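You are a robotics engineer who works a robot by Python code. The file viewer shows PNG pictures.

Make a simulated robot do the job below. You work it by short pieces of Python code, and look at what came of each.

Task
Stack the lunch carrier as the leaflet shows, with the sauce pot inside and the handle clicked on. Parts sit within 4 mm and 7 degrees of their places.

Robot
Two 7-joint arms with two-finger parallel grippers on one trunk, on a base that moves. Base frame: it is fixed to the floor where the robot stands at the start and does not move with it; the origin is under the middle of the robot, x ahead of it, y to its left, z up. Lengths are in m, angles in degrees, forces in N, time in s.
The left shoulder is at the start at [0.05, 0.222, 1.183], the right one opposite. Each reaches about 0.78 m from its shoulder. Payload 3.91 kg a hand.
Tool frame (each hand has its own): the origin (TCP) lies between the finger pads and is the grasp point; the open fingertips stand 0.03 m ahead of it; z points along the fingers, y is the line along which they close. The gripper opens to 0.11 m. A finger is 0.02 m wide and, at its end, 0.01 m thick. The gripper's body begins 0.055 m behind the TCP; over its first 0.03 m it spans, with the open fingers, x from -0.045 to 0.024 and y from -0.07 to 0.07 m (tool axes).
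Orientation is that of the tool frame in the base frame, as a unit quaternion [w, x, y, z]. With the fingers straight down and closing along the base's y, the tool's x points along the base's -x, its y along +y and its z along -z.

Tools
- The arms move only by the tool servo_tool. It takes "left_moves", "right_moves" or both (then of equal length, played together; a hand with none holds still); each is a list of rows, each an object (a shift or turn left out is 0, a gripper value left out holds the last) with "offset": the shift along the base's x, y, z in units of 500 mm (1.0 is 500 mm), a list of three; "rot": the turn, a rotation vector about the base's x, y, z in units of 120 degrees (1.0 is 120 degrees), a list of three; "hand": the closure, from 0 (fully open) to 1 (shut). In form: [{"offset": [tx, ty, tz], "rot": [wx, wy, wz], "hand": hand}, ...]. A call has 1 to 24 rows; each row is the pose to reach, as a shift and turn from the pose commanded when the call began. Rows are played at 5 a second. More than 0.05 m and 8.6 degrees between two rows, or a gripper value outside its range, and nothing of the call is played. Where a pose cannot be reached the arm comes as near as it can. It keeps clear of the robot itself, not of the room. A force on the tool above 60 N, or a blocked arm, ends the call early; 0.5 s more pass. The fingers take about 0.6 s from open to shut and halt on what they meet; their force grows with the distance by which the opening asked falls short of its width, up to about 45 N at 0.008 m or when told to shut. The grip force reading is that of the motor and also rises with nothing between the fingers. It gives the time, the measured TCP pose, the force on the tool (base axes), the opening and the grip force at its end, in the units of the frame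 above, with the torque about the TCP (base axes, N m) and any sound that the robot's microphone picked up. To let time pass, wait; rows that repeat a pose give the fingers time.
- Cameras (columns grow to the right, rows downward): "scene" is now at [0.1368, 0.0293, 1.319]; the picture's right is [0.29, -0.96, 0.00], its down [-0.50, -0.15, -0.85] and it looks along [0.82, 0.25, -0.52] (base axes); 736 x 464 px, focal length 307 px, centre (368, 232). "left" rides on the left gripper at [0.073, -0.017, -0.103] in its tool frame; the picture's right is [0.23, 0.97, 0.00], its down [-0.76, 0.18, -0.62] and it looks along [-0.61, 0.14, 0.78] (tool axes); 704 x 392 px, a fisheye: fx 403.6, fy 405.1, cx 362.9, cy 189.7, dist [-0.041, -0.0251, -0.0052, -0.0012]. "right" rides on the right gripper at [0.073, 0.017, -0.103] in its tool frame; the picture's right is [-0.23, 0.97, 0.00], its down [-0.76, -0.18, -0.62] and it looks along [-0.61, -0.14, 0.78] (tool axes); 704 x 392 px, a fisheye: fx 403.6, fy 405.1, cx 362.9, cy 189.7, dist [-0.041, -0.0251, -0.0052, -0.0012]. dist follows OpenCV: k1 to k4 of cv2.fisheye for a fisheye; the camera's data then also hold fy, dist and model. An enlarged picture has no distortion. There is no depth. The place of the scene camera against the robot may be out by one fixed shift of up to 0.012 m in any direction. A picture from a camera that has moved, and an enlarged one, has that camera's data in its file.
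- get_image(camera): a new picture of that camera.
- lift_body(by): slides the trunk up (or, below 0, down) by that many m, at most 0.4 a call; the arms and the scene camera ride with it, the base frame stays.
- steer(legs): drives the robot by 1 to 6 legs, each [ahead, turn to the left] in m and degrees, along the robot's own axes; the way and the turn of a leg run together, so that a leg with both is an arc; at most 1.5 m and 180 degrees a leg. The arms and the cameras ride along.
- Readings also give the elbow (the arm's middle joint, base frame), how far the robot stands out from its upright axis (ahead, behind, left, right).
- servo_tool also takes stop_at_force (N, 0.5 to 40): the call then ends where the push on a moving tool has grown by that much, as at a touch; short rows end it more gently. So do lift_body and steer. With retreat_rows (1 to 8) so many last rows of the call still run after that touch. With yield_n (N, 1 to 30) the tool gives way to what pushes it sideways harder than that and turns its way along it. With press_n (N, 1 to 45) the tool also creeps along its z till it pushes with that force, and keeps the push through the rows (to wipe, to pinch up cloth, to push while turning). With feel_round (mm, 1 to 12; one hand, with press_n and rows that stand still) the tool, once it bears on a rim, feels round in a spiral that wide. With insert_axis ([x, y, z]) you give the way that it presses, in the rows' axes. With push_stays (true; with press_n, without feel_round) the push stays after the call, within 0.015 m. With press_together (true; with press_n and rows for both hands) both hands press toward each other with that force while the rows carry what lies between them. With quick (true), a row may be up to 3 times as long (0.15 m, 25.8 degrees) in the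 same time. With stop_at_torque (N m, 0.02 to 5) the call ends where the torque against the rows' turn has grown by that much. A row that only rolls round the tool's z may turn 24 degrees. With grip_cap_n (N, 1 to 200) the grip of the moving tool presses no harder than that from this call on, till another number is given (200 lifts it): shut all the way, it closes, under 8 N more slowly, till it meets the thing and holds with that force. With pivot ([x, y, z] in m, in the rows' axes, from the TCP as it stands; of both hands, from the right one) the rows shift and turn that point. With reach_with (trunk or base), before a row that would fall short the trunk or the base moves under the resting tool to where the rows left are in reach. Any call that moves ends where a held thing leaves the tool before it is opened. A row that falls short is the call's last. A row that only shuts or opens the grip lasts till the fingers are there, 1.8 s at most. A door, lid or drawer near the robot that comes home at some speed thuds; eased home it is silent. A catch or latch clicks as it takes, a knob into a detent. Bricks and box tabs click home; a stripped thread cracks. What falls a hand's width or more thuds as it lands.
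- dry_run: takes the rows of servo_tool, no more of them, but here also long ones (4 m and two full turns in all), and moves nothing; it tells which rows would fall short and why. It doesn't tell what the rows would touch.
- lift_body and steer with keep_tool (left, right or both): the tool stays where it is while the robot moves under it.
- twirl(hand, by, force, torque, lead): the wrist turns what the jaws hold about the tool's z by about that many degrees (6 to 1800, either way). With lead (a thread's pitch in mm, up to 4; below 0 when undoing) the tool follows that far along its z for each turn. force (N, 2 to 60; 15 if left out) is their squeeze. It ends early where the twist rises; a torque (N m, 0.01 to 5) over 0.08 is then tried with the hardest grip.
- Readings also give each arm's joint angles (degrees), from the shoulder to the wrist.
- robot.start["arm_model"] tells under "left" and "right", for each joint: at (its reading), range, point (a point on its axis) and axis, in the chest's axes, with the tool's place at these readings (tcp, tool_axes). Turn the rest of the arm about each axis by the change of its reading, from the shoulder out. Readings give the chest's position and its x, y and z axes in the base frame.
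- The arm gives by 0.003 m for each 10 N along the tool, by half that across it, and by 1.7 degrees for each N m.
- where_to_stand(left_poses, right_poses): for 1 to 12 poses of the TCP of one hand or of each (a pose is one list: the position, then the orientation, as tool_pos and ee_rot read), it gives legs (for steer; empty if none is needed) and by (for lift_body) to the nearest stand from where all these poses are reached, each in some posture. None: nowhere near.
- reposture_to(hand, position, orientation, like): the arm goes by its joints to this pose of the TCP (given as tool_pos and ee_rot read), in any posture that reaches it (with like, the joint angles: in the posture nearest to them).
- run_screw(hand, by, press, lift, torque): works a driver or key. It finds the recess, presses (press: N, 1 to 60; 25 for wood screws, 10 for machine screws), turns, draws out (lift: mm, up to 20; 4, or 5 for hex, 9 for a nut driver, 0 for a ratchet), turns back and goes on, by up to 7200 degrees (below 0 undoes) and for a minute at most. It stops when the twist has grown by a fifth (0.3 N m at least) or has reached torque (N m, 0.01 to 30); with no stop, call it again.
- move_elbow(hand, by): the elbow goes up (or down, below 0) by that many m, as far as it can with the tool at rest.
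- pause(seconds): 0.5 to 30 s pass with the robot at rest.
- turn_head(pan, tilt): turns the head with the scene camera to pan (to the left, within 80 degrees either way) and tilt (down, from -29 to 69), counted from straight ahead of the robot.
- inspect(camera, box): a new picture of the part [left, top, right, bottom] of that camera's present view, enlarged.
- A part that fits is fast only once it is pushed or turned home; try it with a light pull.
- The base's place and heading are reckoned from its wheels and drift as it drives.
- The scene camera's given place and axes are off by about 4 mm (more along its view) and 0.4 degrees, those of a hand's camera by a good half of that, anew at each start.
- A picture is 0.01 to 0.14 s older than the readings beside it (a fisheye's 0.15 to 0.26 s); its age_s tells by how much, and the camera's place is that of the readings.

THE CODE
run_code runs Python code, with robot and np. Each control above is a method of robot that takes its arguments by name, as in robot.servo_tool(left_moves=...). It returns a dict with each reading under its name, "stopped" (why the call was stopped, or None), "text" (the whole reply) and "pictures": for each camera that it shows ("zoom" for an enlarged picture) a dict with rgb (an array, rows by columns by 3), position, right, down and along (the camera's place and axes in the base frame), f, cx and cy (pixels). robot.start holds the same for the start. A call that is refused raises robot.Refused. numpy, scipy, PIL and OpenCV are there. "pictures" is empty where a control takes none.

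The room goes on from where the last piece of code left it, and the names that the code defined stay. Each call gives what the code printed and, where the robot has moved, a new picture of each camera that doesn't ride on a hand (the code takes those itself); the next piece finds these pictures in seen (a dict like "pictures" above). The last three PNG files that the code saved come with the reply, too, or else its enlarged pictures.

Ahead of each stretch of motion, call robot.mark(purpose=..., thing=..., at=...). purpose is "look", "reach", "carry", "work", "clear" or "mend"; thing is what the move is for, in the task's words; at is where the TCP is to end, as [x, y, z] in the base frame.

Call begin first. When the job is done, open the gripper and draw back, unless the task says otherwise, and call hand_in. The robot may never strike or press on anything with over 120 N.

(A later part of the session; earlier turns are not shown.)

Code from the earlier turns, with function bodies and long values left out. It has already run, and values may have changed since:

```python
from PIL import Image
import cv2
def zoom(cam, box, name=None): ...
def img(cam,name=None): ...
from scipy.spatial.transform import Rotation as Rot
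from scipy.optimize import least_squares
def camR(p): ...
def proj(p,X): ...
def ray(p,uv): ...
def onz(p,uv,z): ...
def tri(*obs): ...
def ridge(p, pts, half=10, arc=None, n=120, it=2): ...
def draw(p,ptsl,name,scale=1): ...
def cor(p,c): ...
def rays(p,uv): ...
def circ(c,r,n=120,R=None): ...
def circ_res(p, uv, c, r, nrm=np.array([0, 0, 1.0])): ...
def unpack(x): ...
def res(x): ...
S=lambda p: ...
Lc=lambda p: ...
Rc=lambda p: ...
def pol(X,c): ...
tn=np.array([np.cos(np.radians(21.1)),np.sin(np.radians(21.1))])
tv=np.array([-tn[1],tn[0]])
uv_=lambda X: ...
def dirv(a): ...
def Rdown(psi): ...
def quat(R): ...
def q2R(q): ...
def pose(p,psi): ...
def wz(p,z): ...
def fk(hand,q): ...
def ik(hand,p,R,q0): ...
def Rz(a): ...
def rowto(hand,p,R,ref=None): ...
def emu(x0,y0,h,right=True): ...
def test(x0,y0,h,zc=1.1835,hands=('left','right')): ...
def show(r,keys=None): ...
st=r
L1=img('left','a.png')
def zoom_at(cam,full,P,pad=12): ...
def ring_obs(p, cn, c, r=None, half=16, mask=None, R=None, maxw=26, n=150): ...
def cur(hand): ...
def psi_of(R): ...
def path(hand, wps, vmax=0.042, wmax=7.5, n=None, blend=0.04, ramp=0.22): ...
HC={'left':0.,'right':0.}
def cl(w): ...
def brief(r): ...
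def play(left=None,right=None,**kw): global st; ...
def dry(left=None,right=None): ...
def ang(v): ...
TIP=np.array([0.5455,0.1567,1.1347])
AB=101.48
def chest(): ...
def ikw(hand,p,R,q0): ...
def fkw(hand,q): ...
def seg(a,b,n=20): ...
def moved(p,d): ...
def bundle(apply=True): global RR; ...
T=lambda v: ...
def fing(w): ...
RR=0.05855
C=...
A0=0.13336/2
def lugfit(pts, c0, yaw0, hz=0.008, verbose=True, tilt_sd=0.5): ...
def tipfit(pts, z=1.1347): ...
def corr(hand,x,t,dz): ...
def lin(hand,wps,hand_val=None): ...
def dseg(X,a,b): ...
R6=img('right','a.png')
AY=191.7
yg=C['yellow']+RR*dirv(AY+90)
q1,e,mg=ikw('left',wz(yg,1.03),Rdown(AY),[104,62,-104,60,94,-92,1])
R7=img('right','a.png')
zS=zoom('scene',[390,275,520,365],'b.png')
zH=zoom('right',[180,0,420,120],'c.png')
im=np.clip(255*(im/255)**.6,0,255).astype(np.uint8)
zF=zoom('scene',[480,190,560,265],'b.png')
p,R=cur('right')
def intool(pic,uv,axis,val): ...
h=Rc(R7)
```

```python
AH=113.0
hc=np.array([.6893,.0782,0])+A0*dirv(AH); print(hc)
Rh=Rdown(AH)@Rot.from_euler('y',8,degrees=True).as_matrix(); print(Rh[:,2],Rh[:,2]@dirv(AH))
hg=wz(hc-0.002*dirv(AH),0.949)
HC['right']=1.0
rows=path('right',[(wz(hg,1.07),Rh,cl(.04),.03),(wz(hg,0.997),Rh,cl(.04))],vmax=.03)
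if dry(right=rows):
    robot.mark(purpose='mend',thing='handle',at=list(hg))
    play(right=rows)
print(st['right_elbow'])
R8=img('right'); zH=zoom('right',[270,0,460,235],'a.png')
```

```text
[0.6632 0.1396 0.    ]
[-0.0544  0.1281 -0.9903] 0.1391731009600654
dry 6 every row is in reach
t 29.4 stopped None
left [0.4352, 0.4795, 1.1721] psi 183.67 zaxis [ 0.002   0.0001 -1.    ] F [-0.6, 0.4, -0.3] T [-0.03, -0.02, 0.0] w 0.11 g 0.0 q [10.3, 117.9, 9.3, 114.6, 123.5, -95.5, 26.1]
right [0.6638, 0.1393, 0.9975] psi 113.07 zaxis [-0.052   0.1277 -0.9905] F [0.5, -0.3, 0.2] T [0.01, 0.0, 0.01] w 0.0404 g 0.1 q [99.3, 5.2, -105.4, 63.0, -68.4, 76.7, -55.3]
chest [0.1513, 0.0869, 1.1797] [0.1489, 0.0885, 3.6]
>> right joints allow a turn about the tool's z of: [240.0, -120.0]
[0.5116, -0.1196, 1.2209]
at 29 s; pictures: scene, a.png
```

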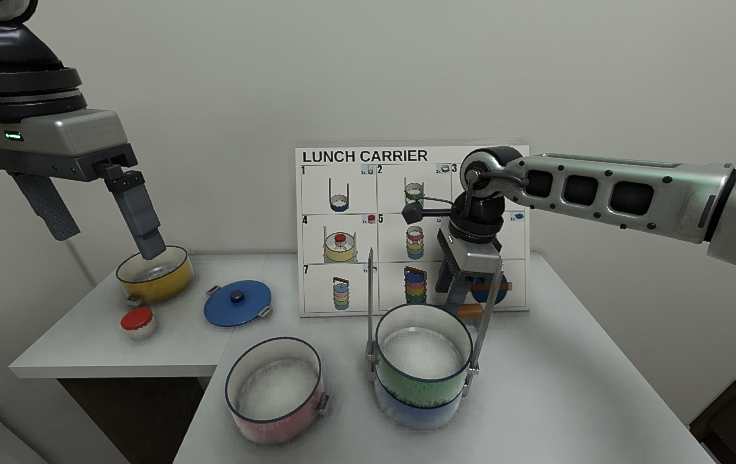

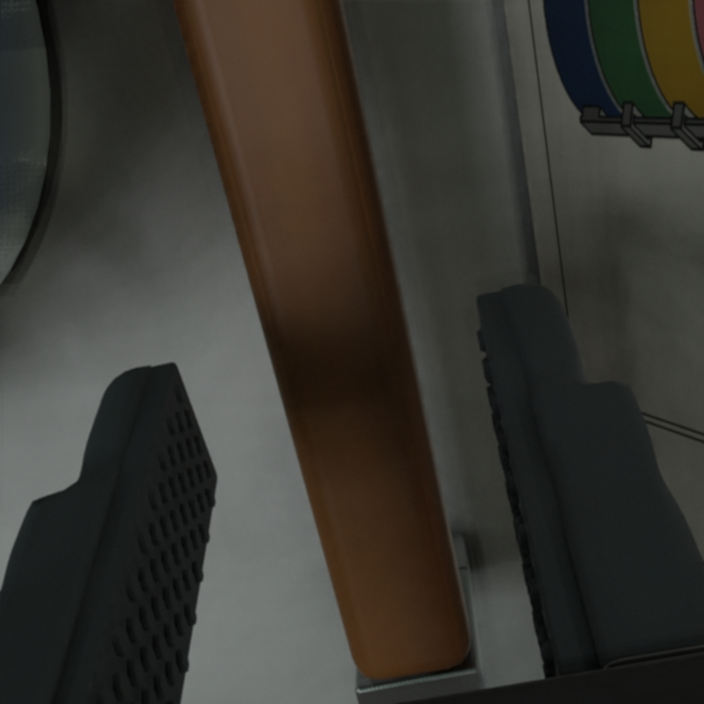

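```python
p,R=cur('right'); h=Rc(zH)
P=np.array([onz(h,q,.949) for q in [(357,690),(477,668)]]); print(P.mean(0),(P.mean(0)-p)@Rdown(AH)*1000)
e1=[onz(h,q,.946) for q in [(175,0),(355,655)]]; e2=[onz(h,q,.946) for q in [(341,0),(469,640)]]
print([((a-p)@Rdown(AH)*1000).round(1) for a in e1+e2])
hg2=hg+np.array([0,0.001,0])
rows=lin('right',[(wz(hg2,z),Rh) for z in (.985,.972,.96,.9525,.949)],cl(.036))
r=play(right=rows,stop_at_force=6)
if not r['stopped']:
    play(right=[{'hand':1.0},{'hand':1.0}])
R9=img('right','a.png')
```

```text
[0.686  0.0857 0.949 ] [-58.0102  -0.4587  48.5   ]
[array([ 55.1, -11. ,  51.5]), array([-52.6, -10.6,  51.5]), array([50.2, 10.5, 51.5]), array([-53.6,  10. ,  51.5])]
t 31.7 stopped None
left [0.4352, 0.4794, 1.1721] psi 183.67 zaxis [ 0.  0. -1.] F [0.6, -0.1, 0.8] T [0.02, 0.01, 0.02] w 0.11 g 0.1 q [10.3, 118.0, 9.5, 114.4, 123.7, -95.7, 26.0]
right [0.6637, 0.1391, 0.9495] psi 113.07 zaxis [-0.052   0.1277 -0.9905] F [0.2, 0.5, 0.7] T [0.0, 0.0, 0.0] w 0.0361 g 0.0 q [95.6, 4.4, -109.1, 62.4, -69.2, 71.6, -56.1]
chest [0.1512, 0.088, 1.1786] [0.1489, 0.0885, 3.6]
>> right joints allow a turn about the tool's z of: [240.0, -110.0]
t 32.5 stopped None
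left [0.4352, 0.4794, 1.1721] psi 183.67 zaxis [ 0.  0. -1.] F [-0.1, 0.4, 0.2] T [-0.01, 0.0, -0.02] w 0.11 g 0.1 q [10.3, 118.0, 9.5, 114.4, 123.7, -95.7, 26.0]
right [0.6639, 0.1391, 0.9495] psi 113.08 zaxis [-0.0525  0.1304 -0.9901] F [0.1, 0.3, -0.2] T [0.01, -0.02, 0.03] w 0.0215 g 45.3 q [95.6, 4.5, -109.1, 62.4, -69.3, 71.5, -56.1]
chest [0.1512, 0.088, 1.1786] [0.1489, 0.0885, 3.6]
>> right joints allow a turn about the tool's z of: [240.0, -110.0]
at 33 s; pictures: scene, a.png
```

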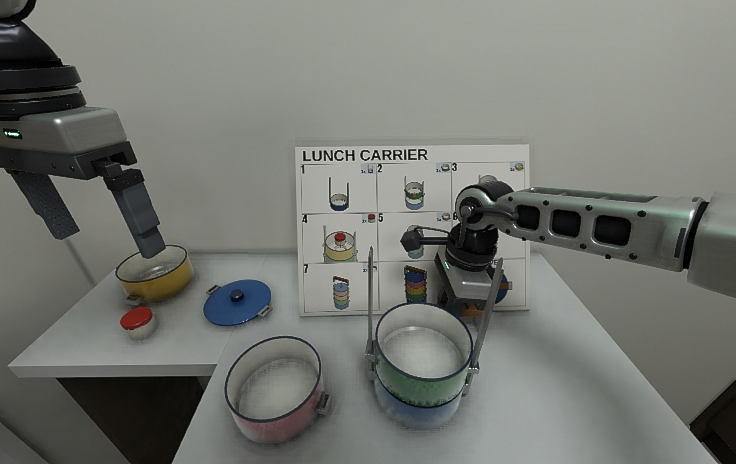

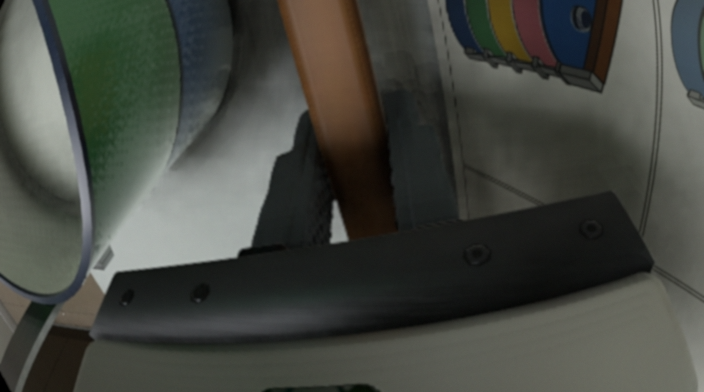

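```python
p,R=cur('right')
rows=lin('right',[(p+[0,0,d],R) for d in (.003,.009,.018,.028,.035)],1.0)
play(right=rows)
R10=img('right','a.png')
```

```text
t 33.9 stopped None
left [0.4351, 0.4795, 1.1721] psi 183.67 zaxis [ 0.  0. -1.] F [0.4, -0.1, 0.2] T [0.01, -0.03, 0.01] w 0.11 g 0.1 q [10.3, 118.0, 9.5, 114.4, 123.7, -95.7, 26.0]
right [0.6634, 0.138, 0.9824] psi 113.08 zaxis [-0.0525  0.1304 -0.9901] F [0.4, 0.7, -0.6] T [0.0, 0.0, -0.03] w 0.0215 g 44.7 q [98.7, 5.0, -107.3, 62.6, -67.8, 75.0, -56.1]
chest [0.1512, 0.088, 1.1786] [0.1489, 0.0885, 3.6]
>> right joints allow a turn about the tool's z of: [240.0, -110.0]
at 34 s; pictures: scene, a.png
```

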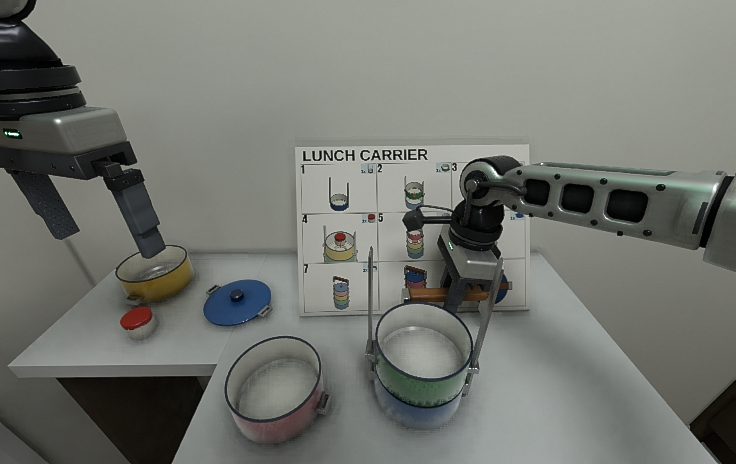

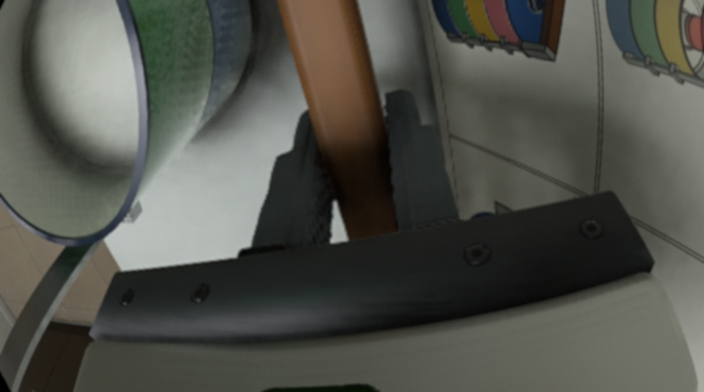

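```python
p,R=cur('right')
W=lambda u,v,z:np.r_[u*tn+v*tv,z]
print(uv_(p))
rows=path('right',[(W(.662,-.14,1.0),None,None,.03),(W(.655,-.24,1.0),None,None,.03),(W(.61,-.285,.99),None)],vmax=.028)
ok=False
if dry(right=rows):
    robot.mark(purpose='carry',thing='handle',at=list(W(.61,-.285,.99)))
    r=play(right=rows); ok=not r['stopped']
if ok:
    tgt=wz(yg,1.03)
    robot.mark(purpose='reach',thing='yellow pot',at=list(wz(yg,.953)))
    st=robot.reposture_to(hand='left',position=[float(v) for v in tgt],orientation=quat(Rdown(AY)),like=[float(v) for v in q1]); brief(st)
    L2=img('left','a.png')
```

```text
(0.669, -0.11, 0.982)
dry 9 every row is in reach
t 36.0 stopped None
left [0.4352, 0.4794, 1.1721] psi 183.67 zaxis [ 0.  0. -1.] F [-1.3, -0.3, 0.1] T [-0.03, 0.0, 0.05] w 0.11 g 0.0 q [10.2, 118.2, 9.7, 114.2, 124.0, -95.9, 25.9]
right [0.6724, -0.0457, 0.9903] psi 113.07 zaxis [-0.052   0.1277 -0.9905] F [-0.5, 1.0, -1.4] T [0.02, -0.01, -0.04] w 0.0215 g 44.7 q [103.0, 34.2, -109.9, 81.3, -69.8, 76.1, -67.1]
chest [0.1519, 0.0877, 1.1754] [0.1489, 0.0885, 3.6]
>> right joints allow a turn about the tool's z of: [250.0, -100.0]
t 39.6 stopped None
left [0.5948, 0.6378, 1.0292] psi 191.48 zaxis [ 0.0006 -0.006  -1.    ] F [-0.7, 0.1, -0.4] T [-0.01, -0.01, 0.0] w 0.11 g 0.1 q [98.8, 64.9, -95.4, 61.1, 92.2, -94.1, 4.0]
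right [0.6706, -0.0437, 0.9914] psi 113.07 zaxis [-0.052   0.1277 -0.9905] F [-0.7, -0.1, -0.2] T [-0.01, 0.04, 0.03] w 0.0215 g 44.6 q [102.7, 34.1, -109.8, 81.2, -70.1, 76.0, -67.0]
chest [0.1509, 0.0869, 1.1795] [0.1488, 0.0884, 3.6]
at 40 s; pictures: scene, a.png
```

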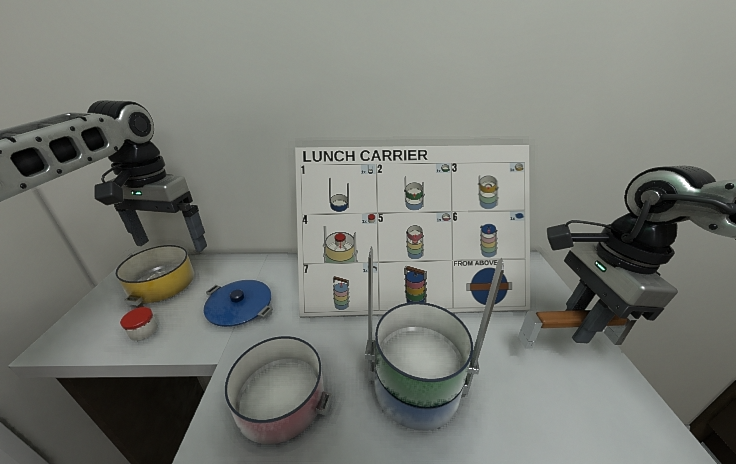

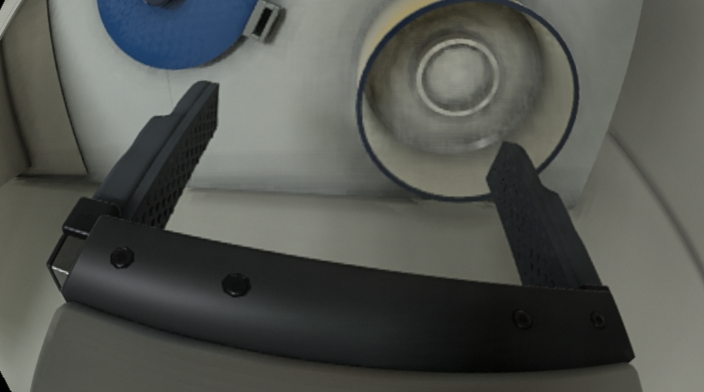

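```python
p,R=cur('left')
z=zoom_at('left',L2,circ(C['yellow'],.063),pad=6)
uv,c=ring_obs(z,'L',C['yellow'],half=30); print(len(uv),c,(c-C['yellow'])*1000,(c-p)@R)
zYL=z; cY=c
draw(z,[uv],'a.png')
S8=img('scene'); z=zoom_at('scene',S8,circ(C['yellow'],.075)); uv,c=ring_obs(z,'S',C['yellow'],half=30); print(len(uv),c)
h=Lc(L2)
print([intool(h,q,0,.024) for q in [(100,215),(607,286)]],[intool(h,q,0,.0105) for q in [(219,83),(503,143)]])
dry(left=path('left',[(wz(yg,.953),AY),(wz(yg,1.03),AY),((.5,.45,1.2),150),(wz(TIP-RR*dirv(11.5),1.2),101.5)]))
zF=zoom('scene',[510,280,660,360],'b.png')
```

```text
111 [0.5837 0.6959 0.9535] [ 0.2734  0.2147 -1.5072] [-0.0007  0.0596  0.0754]
86 [0.5829 0.6954 0.9554]
[array([ 24.    , -53.6401, -57.0689]), array([ 24.    ,  53.0961, -55.1946])] [array([ 10.5  , -54.758,  27.749]), array([10.5   , 54.4951, 25.9646])]
dry 21 every row is in reach
at 40 s; pictures: scene, a.png, b.png
```

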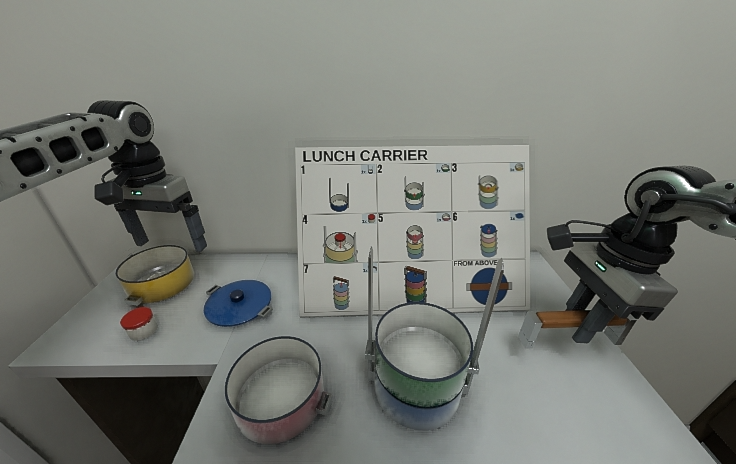

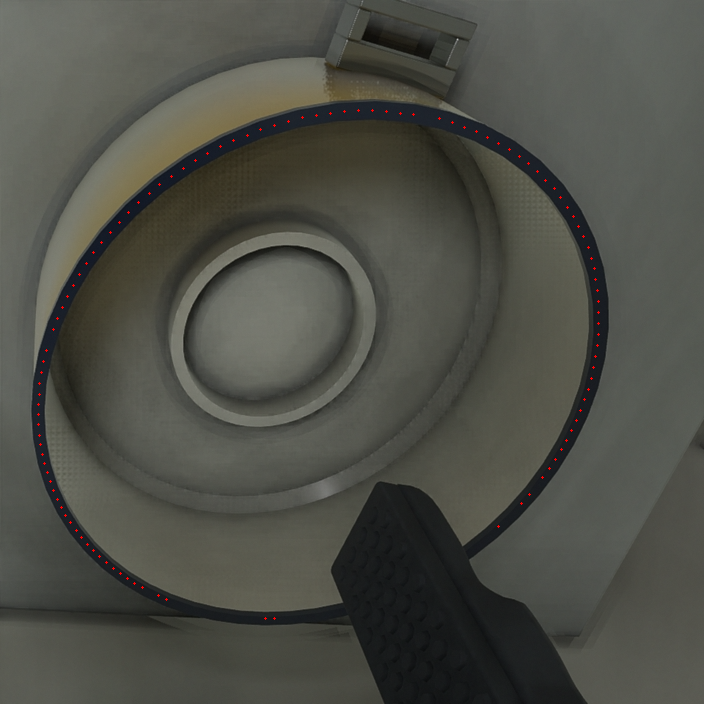

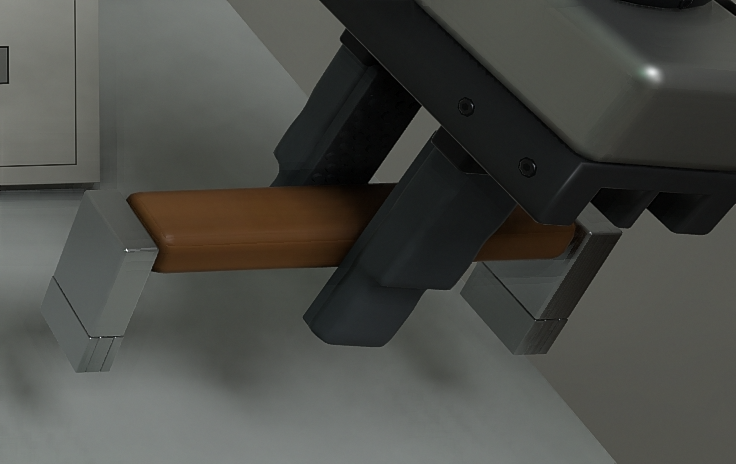

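```python
h=Lc(zYL)
for nm,q in (('in',[(184,355),(290,246),(362,310),(255,414),(215,280),(330,383)]),('out',[(169,355),(290,232),(377,310),(255,427),(203,268),(340,394)])):
    f=least_squares(lambda x:circ_res(h,np.array(q),np.array([cY[0],cY[1],x[0]]),x[1])*h['f'],[.91,.022],x_scale=1e-3); print(nm,f.x,f.x[0]-cY[2],f.fun.round(1))
print([pol(onz(h,q,.9205),cY) for q in [(328,62),(449,92)]])
yg=cY+RR*dirv(AY+90)
HC['left']=0.
rows=path('left',[(wz(yg,0.995),AY,cl(.034),.02),(wz(yg,0.951),AY,cl(.024))],vmax=.018)
# let the fingers narrow early, before they reach the rim
for i,r_ in enumerate(rows): r_['hand']=[cl(.07),cl(.04),cl(.028)][i] if i<3 else cl(.026)
print([round(r_['offset'][2]*.5,3) for r_ in rows])
rows+=[dict(rows[-1]),dict(rows[-1],hand=1.0)]
robot.mark(purpose='reach',thing='yellow pot',at=list(wz(yg,0.951)))
play(left=rows)
L3=img('left','a.png')
```

```text
in [0.9121 0.0219] -0.041429271230668974 [-1.3 -0.9 -1.5  0.3  2.3  1.4]
out [0.9124 0.0257] -0.041095898552394816 [-1.2  0.9 -0.3  0.7 -0.  -0.1]
[(61.2, -155.6), (61.7, 179.4)]
[-0.006, -0.023, -0.039, -0.056, -0.072, -0.078]
t 41.7 stopped None
left [0.5952, 0.6398, 0.9522] psi 191.71 zaxis [-0.0004  0.004  -1.    ] F [-0.5, 0.2, 0.9] T [-0.06, 0.0, 0.0] w 0.0032 g 44.8 q [88.4, 64.8, -95.5, 61.1, 92.6, -83.8, 4.4]
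right [0.6712, -0.0441, 0.9898] psi 113.07 zaxis [-0.052   0.1277 -0.9905] F [0.0, -0.5, -1.3] T [-0.01, 0.0, -0.01] w 0.0215 g 45.0 q [102.6, 34.1, -109.8, 81.2, -70.1, 75.9, -67.0]
chest [0.151, 0.0868, 1.1796] [0.1489, 0.0885, 3.6]
>> left joints allow a turn about the tool's z of: [170.0, -160.0]
at 42 s; pictures: scene, a.png
```

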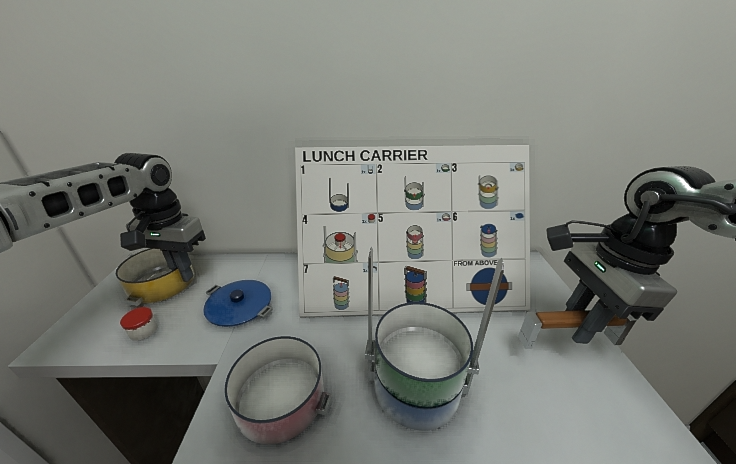

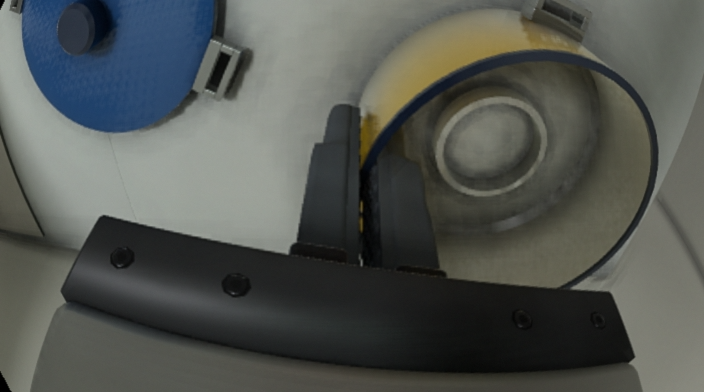

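```python
p,R=cur('left')
TIP=np.array([.5461,.1582,1.1347])
hov=wz(TIP-RR*dirv(AB-90),1.197)
rows=path('left',[(p+[0,0,.06],None,None,.04),((.50,.42,1.207),140,None,.07),((.488,.19,1.207),106,None,.02),(hov,AB)],vmax=.04)
if dry(left=rows):
    robot.mark(purpose='carry',thing='yellow pot',at=list(wz(hov,1.056)))
    play(left=rows)
print(hov)
zA=zoom('scene',[340,208,412,268],'a.png')
zB=zoom('scene',[474,218,546,278],'b.png')
```

```text
dry 21 every row is in reach
t 46.2 stopped None
left [0.4901, 0.1459, 1.1973] psi 101.93 zaxis [-0.0003  0.0028 -1.    ] F [0.0, 1.0, -1.7] T [-0.02, 0.12, -0.03] w 0.0032 g 45.0 q [122.9, 22.1, -87.0, 101.1, 123.1, -98.6, 0.6]
right [0.6713, -0.0442, 0.9898] psi 113.07 zaxis [-0.052   0.1277 -0.9905] F [-0.4, 0.8, -1.4] T [-0.03, -0.04, -0.04] w 0.0215 g 45.3 q [102.6, 34.1, -110.0, 81.2, -70.1, 75.8, -67.0]
chest [0.1517, 0.0875, 1.1804] [0.1489, 0.0884, 3.6]
>> left joints allow a turn about the tool's z of: [180.0, -200.0]
[0.4887 0.1465 1.197 ]
at 46 s; pictures: scene, a.png, b.png
```

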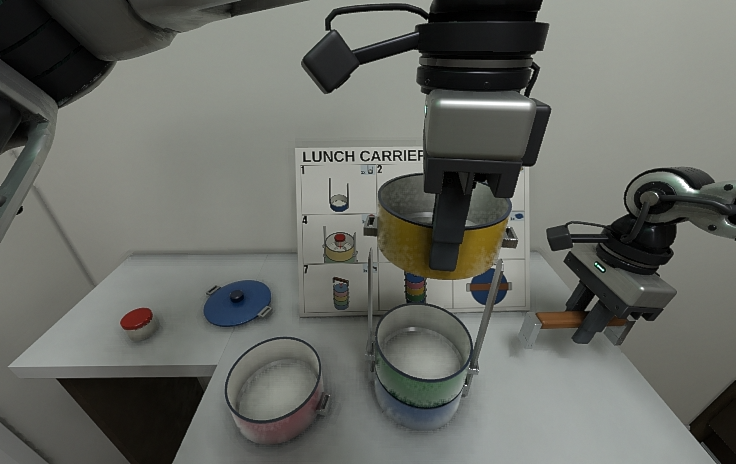

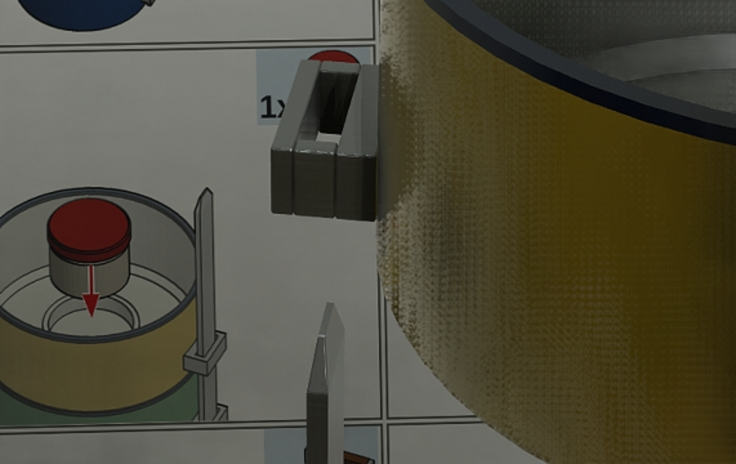

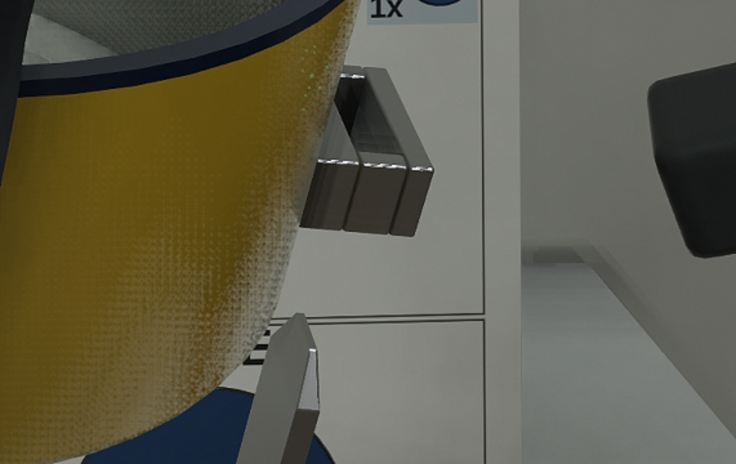

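```python
a=S(zA);b=S(zB)
pts=[(a,(271,150),(1,'o','n',1)),(a,(294,152),(1,'so','n',1)),(a,(336,154),(1,'si','n',1)),(a,(272,212),(1,'o','n',0)),(a,(293,214),(1,'so','n',0)),(a,(335,218),(1,'si','n',0)),(a,(303,60),(1,'o','f',1)),(a,(320,71),(1,'so','sf',1)),(a,(358,73),(1,'si','sf',1)),
(b,(434,169),(-1,'o','n',1)),(b,(409,167),(-1,'so','n',1)),(b,(361,164),(-1,'si','n',1)),(b,(414,237),(-1,'o','n',0)),(b,(389,234),(-1,'so','n',0)),(b,(343,230),(-1,'si','n',0)),(b,(386,68),(-1,'o','f',1)),(b,(365,77),(-1,'so','sf',1))]
x=lugfit(pts,[.545,.156,1.16],AB,hz=.0097,tilt_sd=.3)
t=tipfit([(a,(322,337),(1,-1)),(a,(331,303),(1,1)),(b,(313,348),(-1,-1)),(b,(300,313),(-1,1))])
print((x[:3]-t[:3])*1000,x[3]-t[3])
```

```text
slot-bottom centre [0.5473 0.1587 1.1573] yaw 101.4 tilt [0.0434 0.155 ] dims [ 2.659   2.8823 12.1005  9.4198  9.5134] rms 0.63 sd [0.0002 0.0001 0.0001 0.1772]
tips [  0.5454   0.1582   1.1345 101.7725   0.004 ] 0.71
[ 1.8521  0.5475 22.7182] -0.3699936309387226
at 46 s; pictures: none, as the robot has not moved
```

```python
pa,Ra=corr('left',x,t,-(x[2]-t[2])+0.003)
p,R=cur('left')
rows=lin('left',[(wz(pa,p[2]+(pa[2]-p[2])*f),Ra) for f in (.35,.8,1)])
play(left=rows)
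p,R=cur('left'); e=pa-p; print('err',e*1000)
if np.linalg.norm(e[:2])<0.0022:
    rows=lin('left',[(pa+[0,0,-d],Ra) for d in (.002,.008,.015,.022)])
    play(left=rows,stop_at_force=7)
    print('err',(pa-cur('left')[0])*1000)
zA=zoom('scene',[340,228,412,288],'a.png')
zB=zoom('scene',[468,238,540,298],'b.png')
```

```text
t 47.2 stopped None
left [0.4881, 0.1455, 1.1769] psi 101.93 zaxis [-0.0003  0.0028 -1.    ] F [0.0, 0.3, -1.6] T [-0.01, 0.14, 0.0] w 0.0032 g 44.4 q [122.0, 22.4, -88.9, 104.0, 122.0, -95.6, 1.6]
right [0.6712, -0.0441, 0.9897] psi 113.07 zaxis [-0.052   0.1277 -0.9905] F [-0.3, -0.3, 0.0] T [-0.01, 0.03, -0.01] w 0.0215 g 44.6 q [102.6, 34.1, -109.9, 81.2, -70.0, 75.9, -67.0]
chest [0.1516, 0.0875, 1.18] [0.1489, 0.0885, 3.6]
>> left joints allow a turn about the tool's z of: [180.0, -200.0]
err [ 0.232  -0.5164  0.6818]
t 48.6 stopped None
left [0.4877, 0.1445, 1.1551] psi 102.34 zaxis [-0.0047  0.0038 -1.    ] F [-0.5, 0.3, -1.8] T [0.0, 0.1, 0.02] w 0.0032 g 45.5 q [120.0, 22.7, -90.1, 106.3, 119.9, -93.4, 3.2]
right [0.6713, -0.044, 0.9897] psi 113.07 zaxis [-0.052   0.1277 -0.9905] F [-0.6, 0.1, -0.8] T [-0.04, 0.01, -0.01] w 0.0215 g 45.5 q [102.6, 34.1, -109.9, 81.2, -70.0, 75.8, -67.0]
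chest [0.1518, 0.0876, 1.18] [0.1489, 0.0885, 3.6]
>> left joints allow a turn about the tool's z of: [180.0, -200.0]
err [ 0.632   0.4836 22.4818]
at 49 s; pictures: scene, a.png, b.png
```

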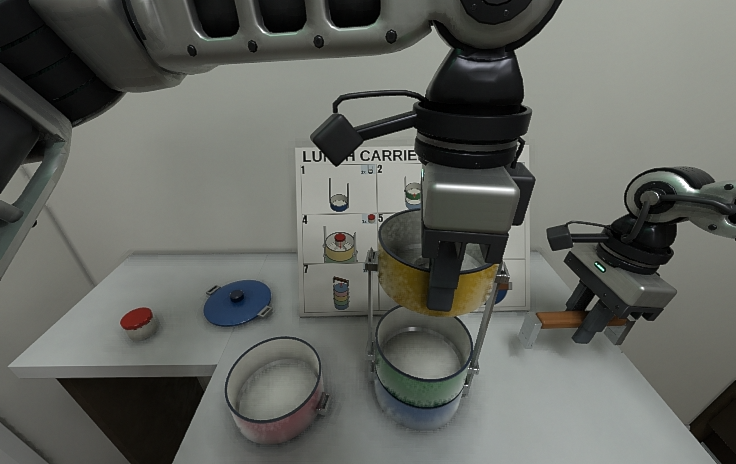

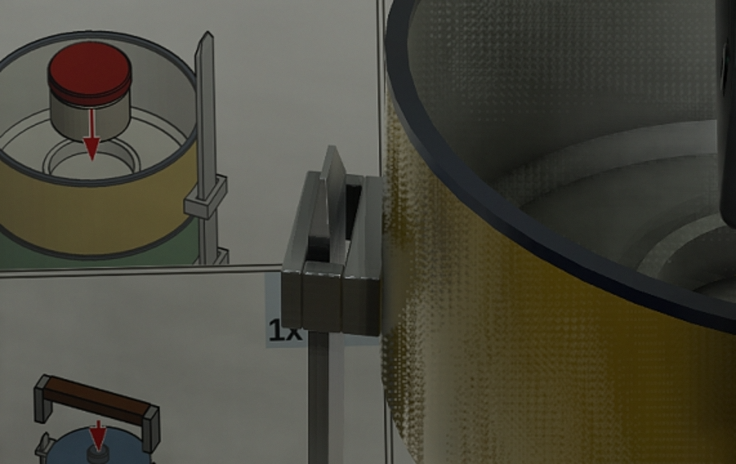

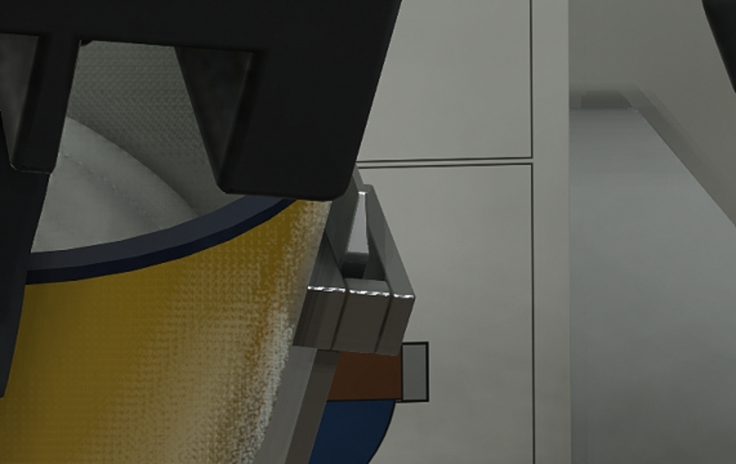

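```python
p,R=cur('left')
rows=lin('left',[(p+[0,0,-s],R) for s in (.006,.02,.04,.06,.076,.086,.09)])
r=play(left=rows)
if not r['stopped']:
    p,R=cur('left')
    rows=lin('left',[(p+[0,0,-s],R) for s in (.004,.007,.01,.013,.016)])
    play(left=rows,stop_at_force=6)
zA=zoom('scene',[345,270,510,445],'a.png')
```

```text
t 50.4 stopped None
left [0.4893, 0.1434, 1.0662] psi 102.50 zaxis [ 0.0031 -0.0025 -1.    ] F [-0.9, 1.1, -1.6] T [0.02, 0.14, 0.08] w 0.0032 g 45.2 q [111.7, 23.1, -97.1, 113.8, 108.7, -83.6, 7.3]
right [0.6713, -0.044, 0.9897] psi 113.07 zaxis [-0.052   0.1277 -0.9905] F [-0.5, -0.3, -1.1] T [-0.02, -0.02, 0.02] w 0.0215 g 45.1 q [102.5, 34.1, -110.0, 81.2, -70.1, 75.8, -67.0]
chest [0.1517, 0.0877, 1.1808] [0.1489, 0.0885, 3.6]
>> left joints allow a turn about the tool's z of: [180.0, -200.0]
t 52.0 stopped stopped in row 5 (left hand): the force on the tool changed by as much as was asked; the commanded pose now lies on the row's line, as far along as the tool got
left [0.4866, 0.1427, 1.057] psi 102.34 zaxis [ 0.0056  0.0006 -1.    ] F [0.7, 0.0, 0.1] T [0.11, 0.11, 0.02] w 0.0032 g 44.7 q [110.5, 23.1, -97.7, 114.6, 107.2, -82.8, 7.9]
right [0.6711, -0.0441, 0.9897] psi 113.07 zaxis [-0.052   0.1277 -0.9905] F [-0.1, -0.6, -0.4] T [0.0, 0.02, 0.0] w 0.0215 g 45.3 q [102.5, 34.1, -110.0, 81.2, -70.1, 75.8, -67.0]
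chest [0.1515, 0.0875, 1.1807] [0.1489, 0.0885, 3.6]
>> left joints allow a turn about the tool's z of: [180.0, -200.0]
>> stopped in row 5 (left hand): the force on the tool changed by as much as was asked; the commanded pose now lies on the row's line, as far along as the tool got
at 52 s; pictures: scene, a.png
```

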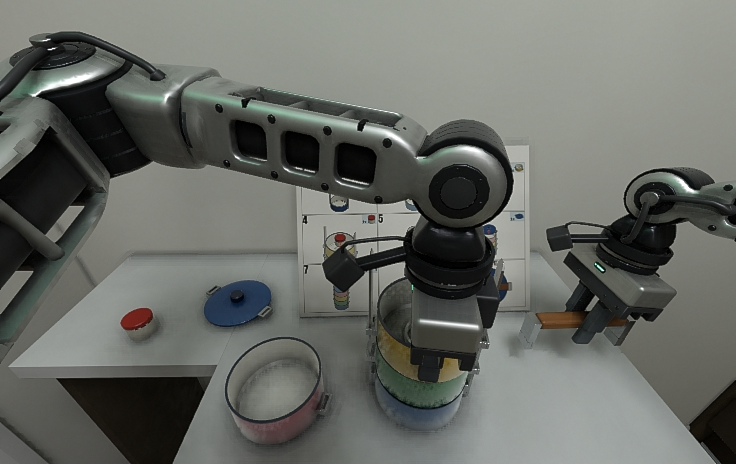

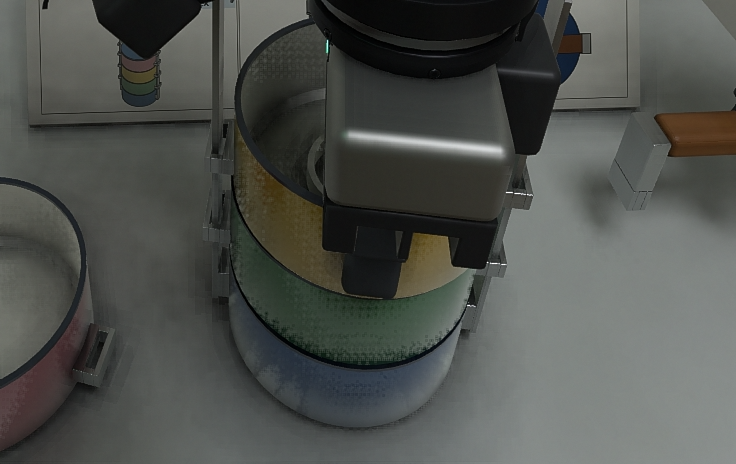

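```python
zP=zoom('scene',[108,298,170,350],'a.png')
def redmask(p):
    r=p['rgb'].astype(int); return (r[...,0]>1.7*r[...,1]+5)&(r[...,0]>1.7*r[...,2]+5)
m=redmask(L1); m[:, :440]=False; m[140:]=False
ys,xs=np.nonzero(m); print(xs.mean(),ys.mean(),m.sum())
m2=redmask(zP); ys2,xs2=np.nonzero(m2); print(xs2.mean(),ys2.mean())
X,e=tri((Lc(L1),(xs.mean(),ys.mean())),(S(zP),(xs2.mean(),ys2.mean()))); print(X,e)
d=np.linalg.norm(X-L1['position']); print('dia',np.linalg.norm(onz(Lc(L1),(xs.min()-.5,ys.mean()),X[2])-onz(Lc(L1),(xs.max()+.5,ys.mean()),X[2])))
```

```text
485.83623188405795 99.37608695652175 1380
347.03103789943026 186.5171414416646
[0.4807 0.6152 0.9343] [0.0003884880620644723, 0.0003884880620645736]
dia 0.04369742070157112
at 52 s; pictures: a.png
```

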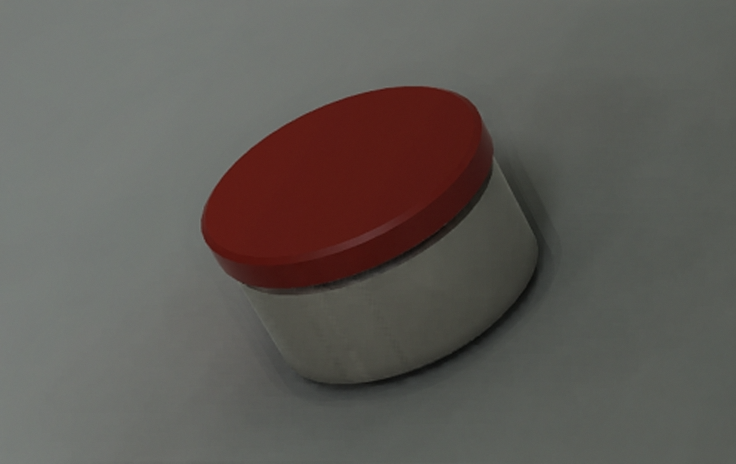

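```python
p,R=cur('left')
HC['left']=1.0
robot.mark(purpose='clear',thing='yellow pot',at=list(wz(p,1.115)))
play(left=[{'offset':[0,0,-.001],'hand':cl(.024)}])
SP=np.array([.4807,.6152,0])
p,R=cur('left')
rows=path('left',[(wz(p,1.125),None,cl(.026),.03),((.46,.36,1.115),125,cl(.05),.08),(wz(SP,1.05),150,cl(.066),.04),(wz(SP,1.0),150,cl(.066))])
if dry(left=rows):
    robot.mark(purpose='reach',thing='sauce pot',at=list(wz(SP,.942)))
    play(left=rows)
L4=img('left','a.png'); S9=img('scene')
z=zoom('scene',[345,235,520,445],'b.png')
z=zoom_at('scene',S9,circ(np.array([.546,.158,1.059]),.066)); uv,c=ring_obs(z,'S',np.array([.546,.158,1.059]),half=24); print('yellow rim',len(uv),c)
zYS=z; draw(z,[uv],'c.png')
```

```text
t 52.6 stopped None
left [0.4888, 0.144, 1.055] psi 102.34 zaxis [ 0.0041  0.0019 -1.    ] F [0.5, 0.0, 0.0] T [0.01, 0.01, 0.02] w 0.0238 g 0.0 q [110.4, 23.2, -97.9, 114.4, 107.1, -82.8, 7.7]
right [0.6712, -0.0441, 0.9898] psi 113.07 zaxis [-0.052   0.1277 -0.9905] F [0.0, -0.5, -0.9] T [0.02, 0.04, -0.01] w 0.0215 g 44.8 q [102.6, 34.1, -110.0, 81.2, -70.1, 75.8, -67.0]
chest [0.1516, 0.0875, 1.1808] [0.1489, 0.0885, 3.6]
>> left joints allow a turn about the tool's z of: [180.0, -200.0]
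dry 18 every row is in reach
t 56.6 stopped None
left [0.48, 0.6149, 1.0001] psi 149.98 zaxis [-0.0016 -0.0058 -1.    ] F [0.4, -0.1, -0.6] T [0.01, -0.02, 0.02] w 0.0657 g 0.0 q [101.4, 89.2, -99.9, 95.6, 90.6, -91.6, -27.3]
right [0.6712, -0.0441, 0.9898] psi 113.07 zaxis [-0.052   0.1277 -0.9905] F [-0.5, -0.4, 0.9] T [-0.01, -0.02, 0.01] w 0.0215 g 44.7 q [102.4, 34.1, -110.0, 81.2, -70.2, 75.6, -67.0]
chest [0.1513, 0.0877, 1.1814] [0.1489, 0.0885, 3.6]
>> left joints allow a turn about the tool's z of: [140.0, -200.0]
yellow rim 119 [0.5453 0.1567 1.0588]
at 57 s; pictures: scene, a.png, b.png, c.png
```

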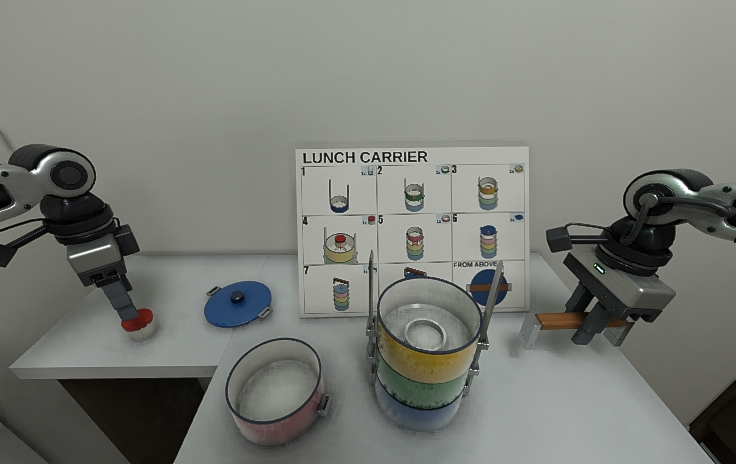

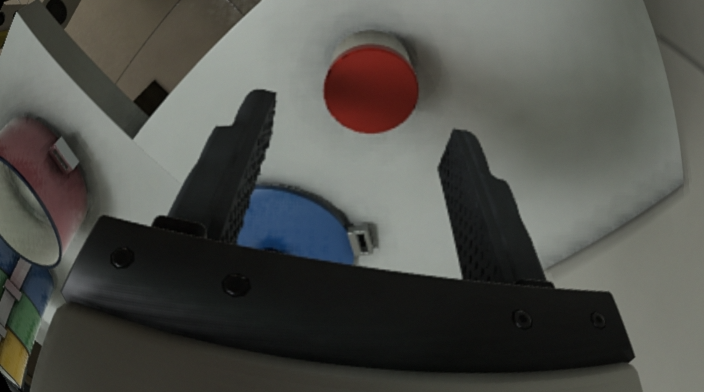

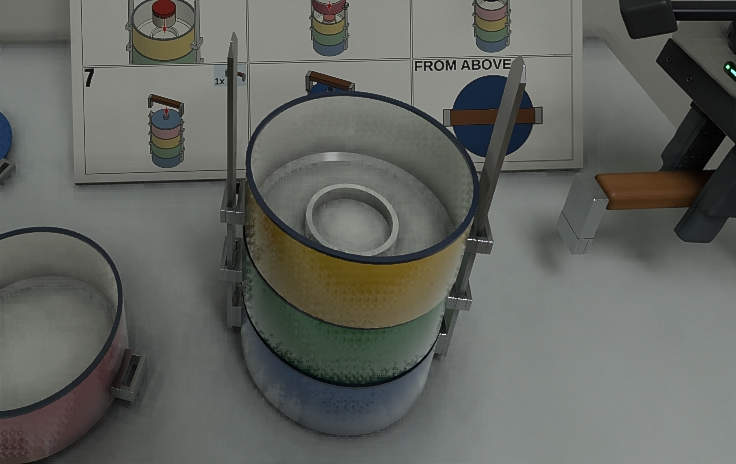

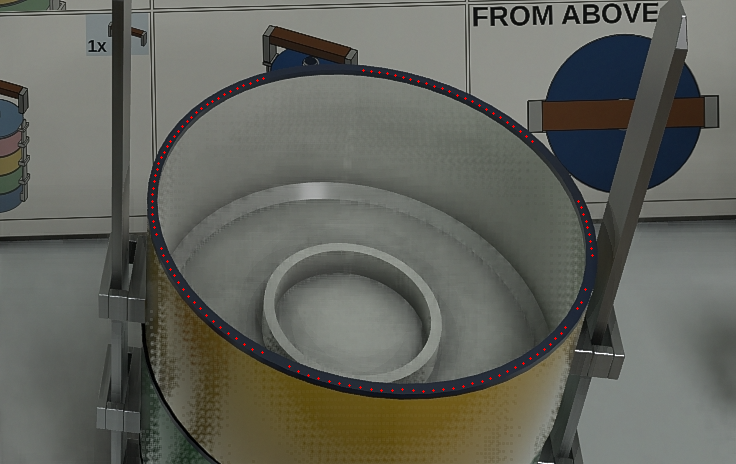

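```python
cYs=c.copy(); h=S(zYS)
for nm,q in (('in',[(275,310),(340,250),(430,322),(300,260),(400,269),(410,365)]),('out',[(264,308),(340,242),(442,322),(290,256),(410,265)]),):
    f=least_squares(lambda x:circ_res(h,np.array(q),np.array([cYs[0],cYs[1],x[0]]),x[1])*h['f'],[1.017,.022],x_scale=1e-3); print(nm,f.x,f.x[0]-cYs[2],f.fun.round(1))
f=least_squares(lambda x:circ_res(h,np.array([(340,274),(300,283),(395,290)]),np.array([cYs[0],cYs[1],x[0]]),.0221)*h['f'],[1.01],x_scale=1e-3); print('floor',f.x)
zP2=zoom('left',[310,20,435,145],'a.png')
p,R=cur('left')
m=redmask(zP2).astype(np.uint8); cn=max(cv2.findContours(m,cv2.RETR_EXTERNAL,cv2.CHAIN_APPROX_NONE)[0],key=len)[:,0]
(cx,cy),(ea,eb),an=cv2.fitEllipse(cn); print(cx,cy,ea,eb)
X,e=tri((Lc(zP2),(cx,cy)),(S(zP),(xs2.mean(),ys2.mean())),(Lc(L1),(xs.mean(),ys.mean()))); print(X,e,(X-p)@R)
for z in (.932,.934,.936): Y=onz(Lc(zP2),(cx,cy),z); print(Y,(Y-p)@R, max(ea,eb)/zP2['f']*((Y-zP2['position'])@zP2['along']))
```

```text
in [1.0175 0.0226] -0.04133580858457031 [ 1.4 -0.3  0.9 -0.1 -0.6 -1.6]
out [1.0182 0.0254] -0.0406485906934313 [ 0.2  0.3 -0.5  0.9 -0.9]
floor [1.008]
342.4637145996094 414.19342041015625 465.1750183105469 496.1546630859375
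[0.4818 0.6182 0.9307] [0.001020640485465363, 0.0009029841047980036, 0.0014412578741648213] [0.0002 0.0042 0.0694]
[0.4803 0.6191 0.932 ] [0.0019 0.0042 0.0681] 0.04409952298090923
[0.4795 0.6193 0.934 ] [0.0028 0.0039 0.0661] 0.04358116157659082
[0.4786 0.6195 0.936 ] [0.0037 0.0037 0.0641] 0.0430628001722724
at 57 s; pictures: a.png
```

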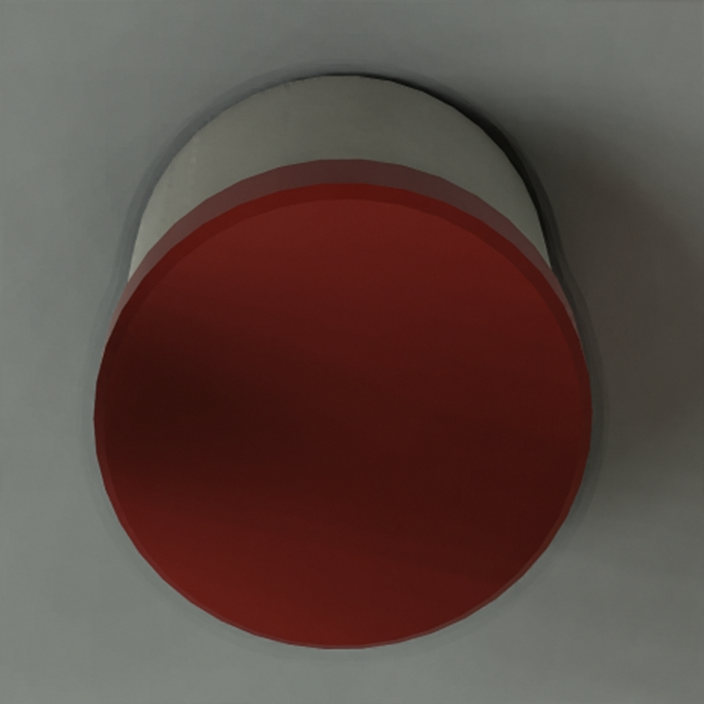

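```python
h=Lc(zP2)
qb=np.array([(340,75),(200,128),(490,135),(152,205),(535,200),(265,88),(420,88)])
def f(x): return np.r_[circ_res(h,qb,np.array([x[0],x[1],.8985]),x[2]),circ_res(h,cn[::40].astype(float),np.array([x[0],x[1],x[3]]),x[4])/3]*h['f']
s=least_squares(f,[.48,.619,.02,.934,.0215],x_scale=1e-3); print(s.x,np.abs(s.fun).max())
SP=np.array([s.x[0],s.x[1],0]); print((wz(SP,.934)-p)@R)
rows=path('left',[(wz(SP,0.975),150,cl(.062),.015),(wz(SP,0.9425),150,cl(.058))],vmax=.018)
rows+=[dict(rows[-1]),dict(rows[-1],hand=1.0)]
play(left=rows,grip_cap_n=30)
L5=img('left','a.png')
```

```text
[0.4819 0.6187 0.0209 0.9322 0.022 ] 2.697405390242991
[0.0004 0.0046 0.0661]
t 59.0 stopped None
left [0.4824, 0.6186, 0.9442] psi 149.87 zaxis [ 0.0054  0.0048 -1.    ] F [-0.7, -0.1, 0.2] T [0.01, -0.02, 0.01] w 0.042 g 26.0 q [94.5, 88.5, -103.7, 94.6, 89.0, -80.7, -27.5]
right [0.6712, -0.0441, 0.9898] psi 113.07 zaxis [-0.052   0.1277 -0.9905] F [0.9, 0.1, -0.3] T [0.02, 0.03, -0.02] w 0.0215 g 45.0 q [102.4, 34.1, -110.0, 81.2, -70.2, 75.6, -67.0]
chest [0.1513, 0.0876, 1.1814] [0.1489, 0.0885, 3.6]
>> left joints allow a turn about the tool's z of: [140.0, -200.0]
at 59 s; pictures: scene, a.png
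```

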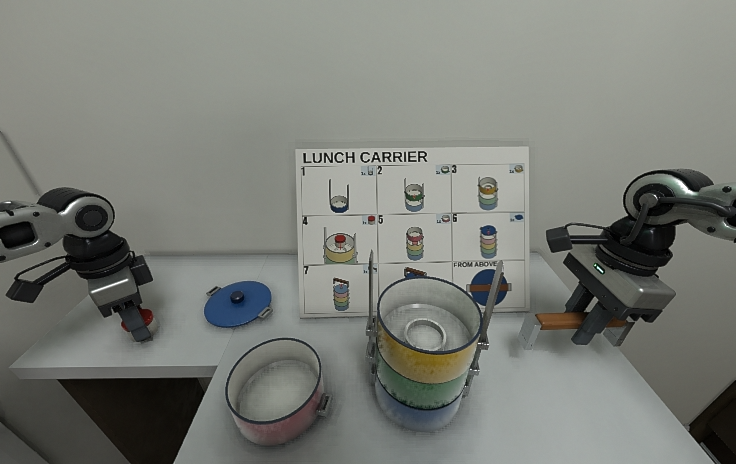

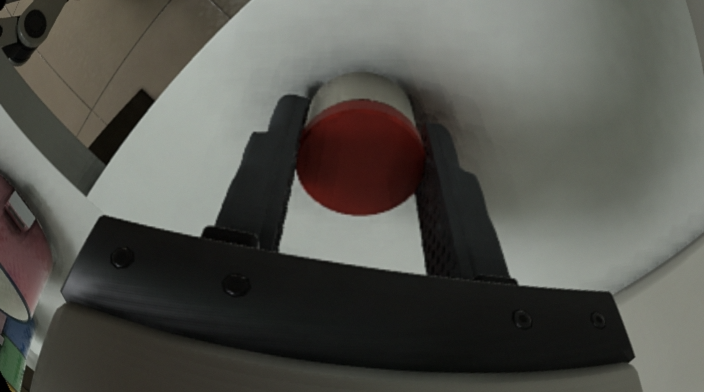

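```python
p,R=cur('left')
RC=np.array([.5453,.1567,1.018])
rows=path('left',[(p+[0,0,.05],None,None,.03),((.455,.33,1.13),128,None,.06),((.462,.165,1.135),120,None,.045),(wz(RC,1.13),120,None,.012),(wz(RC,1.108),120)],vmax=.038)
if dry(left=rows):
    robot.mark(purpose='carry',thing='sauce pot',at=list(wz(RC,1.0525)))
    play(left=rows)
L6=img('left'); S10=img('scene')
zA=zoom('left',[270,0,470,225],'a.png')
zB=zoom('scene',[360,240,510,370],'b.png')
```

```text
dry 21 every row is in reach
t 63.5 stopped None
left [0.5473, 0.1566, 1.1065] psi 120.25 zaxis [-0.0082 -0.0022 -1.    ] F [0.9, -0.5, -1.1] T [-0.01, -0.02, 0.03] w 0.042 g 26.4 q [109.3, 22.8, -91.1, 99.2, 109.0, -93.5, 13.5]
right [0.6712, -0.0441, 0.9898] psi 113.07 zaxis [-0.052   0.1277 -0.9905] F [-0.6, 0.1, -0.3] T [0.02, 0.04, 0.03] w 0.0215 g 45.0 q [102.4, 34.1, -110.0, 81.2, -70.1, 75.6, -67.0]
chest [0.1511, 0.0856, 1.1812] [0.1489, 0.0885, 3.6]
>> left joints allow a turn about the tool's z of: [190.0, -190.0]
at 64 s; pictures: scene, a.png, b.png
```

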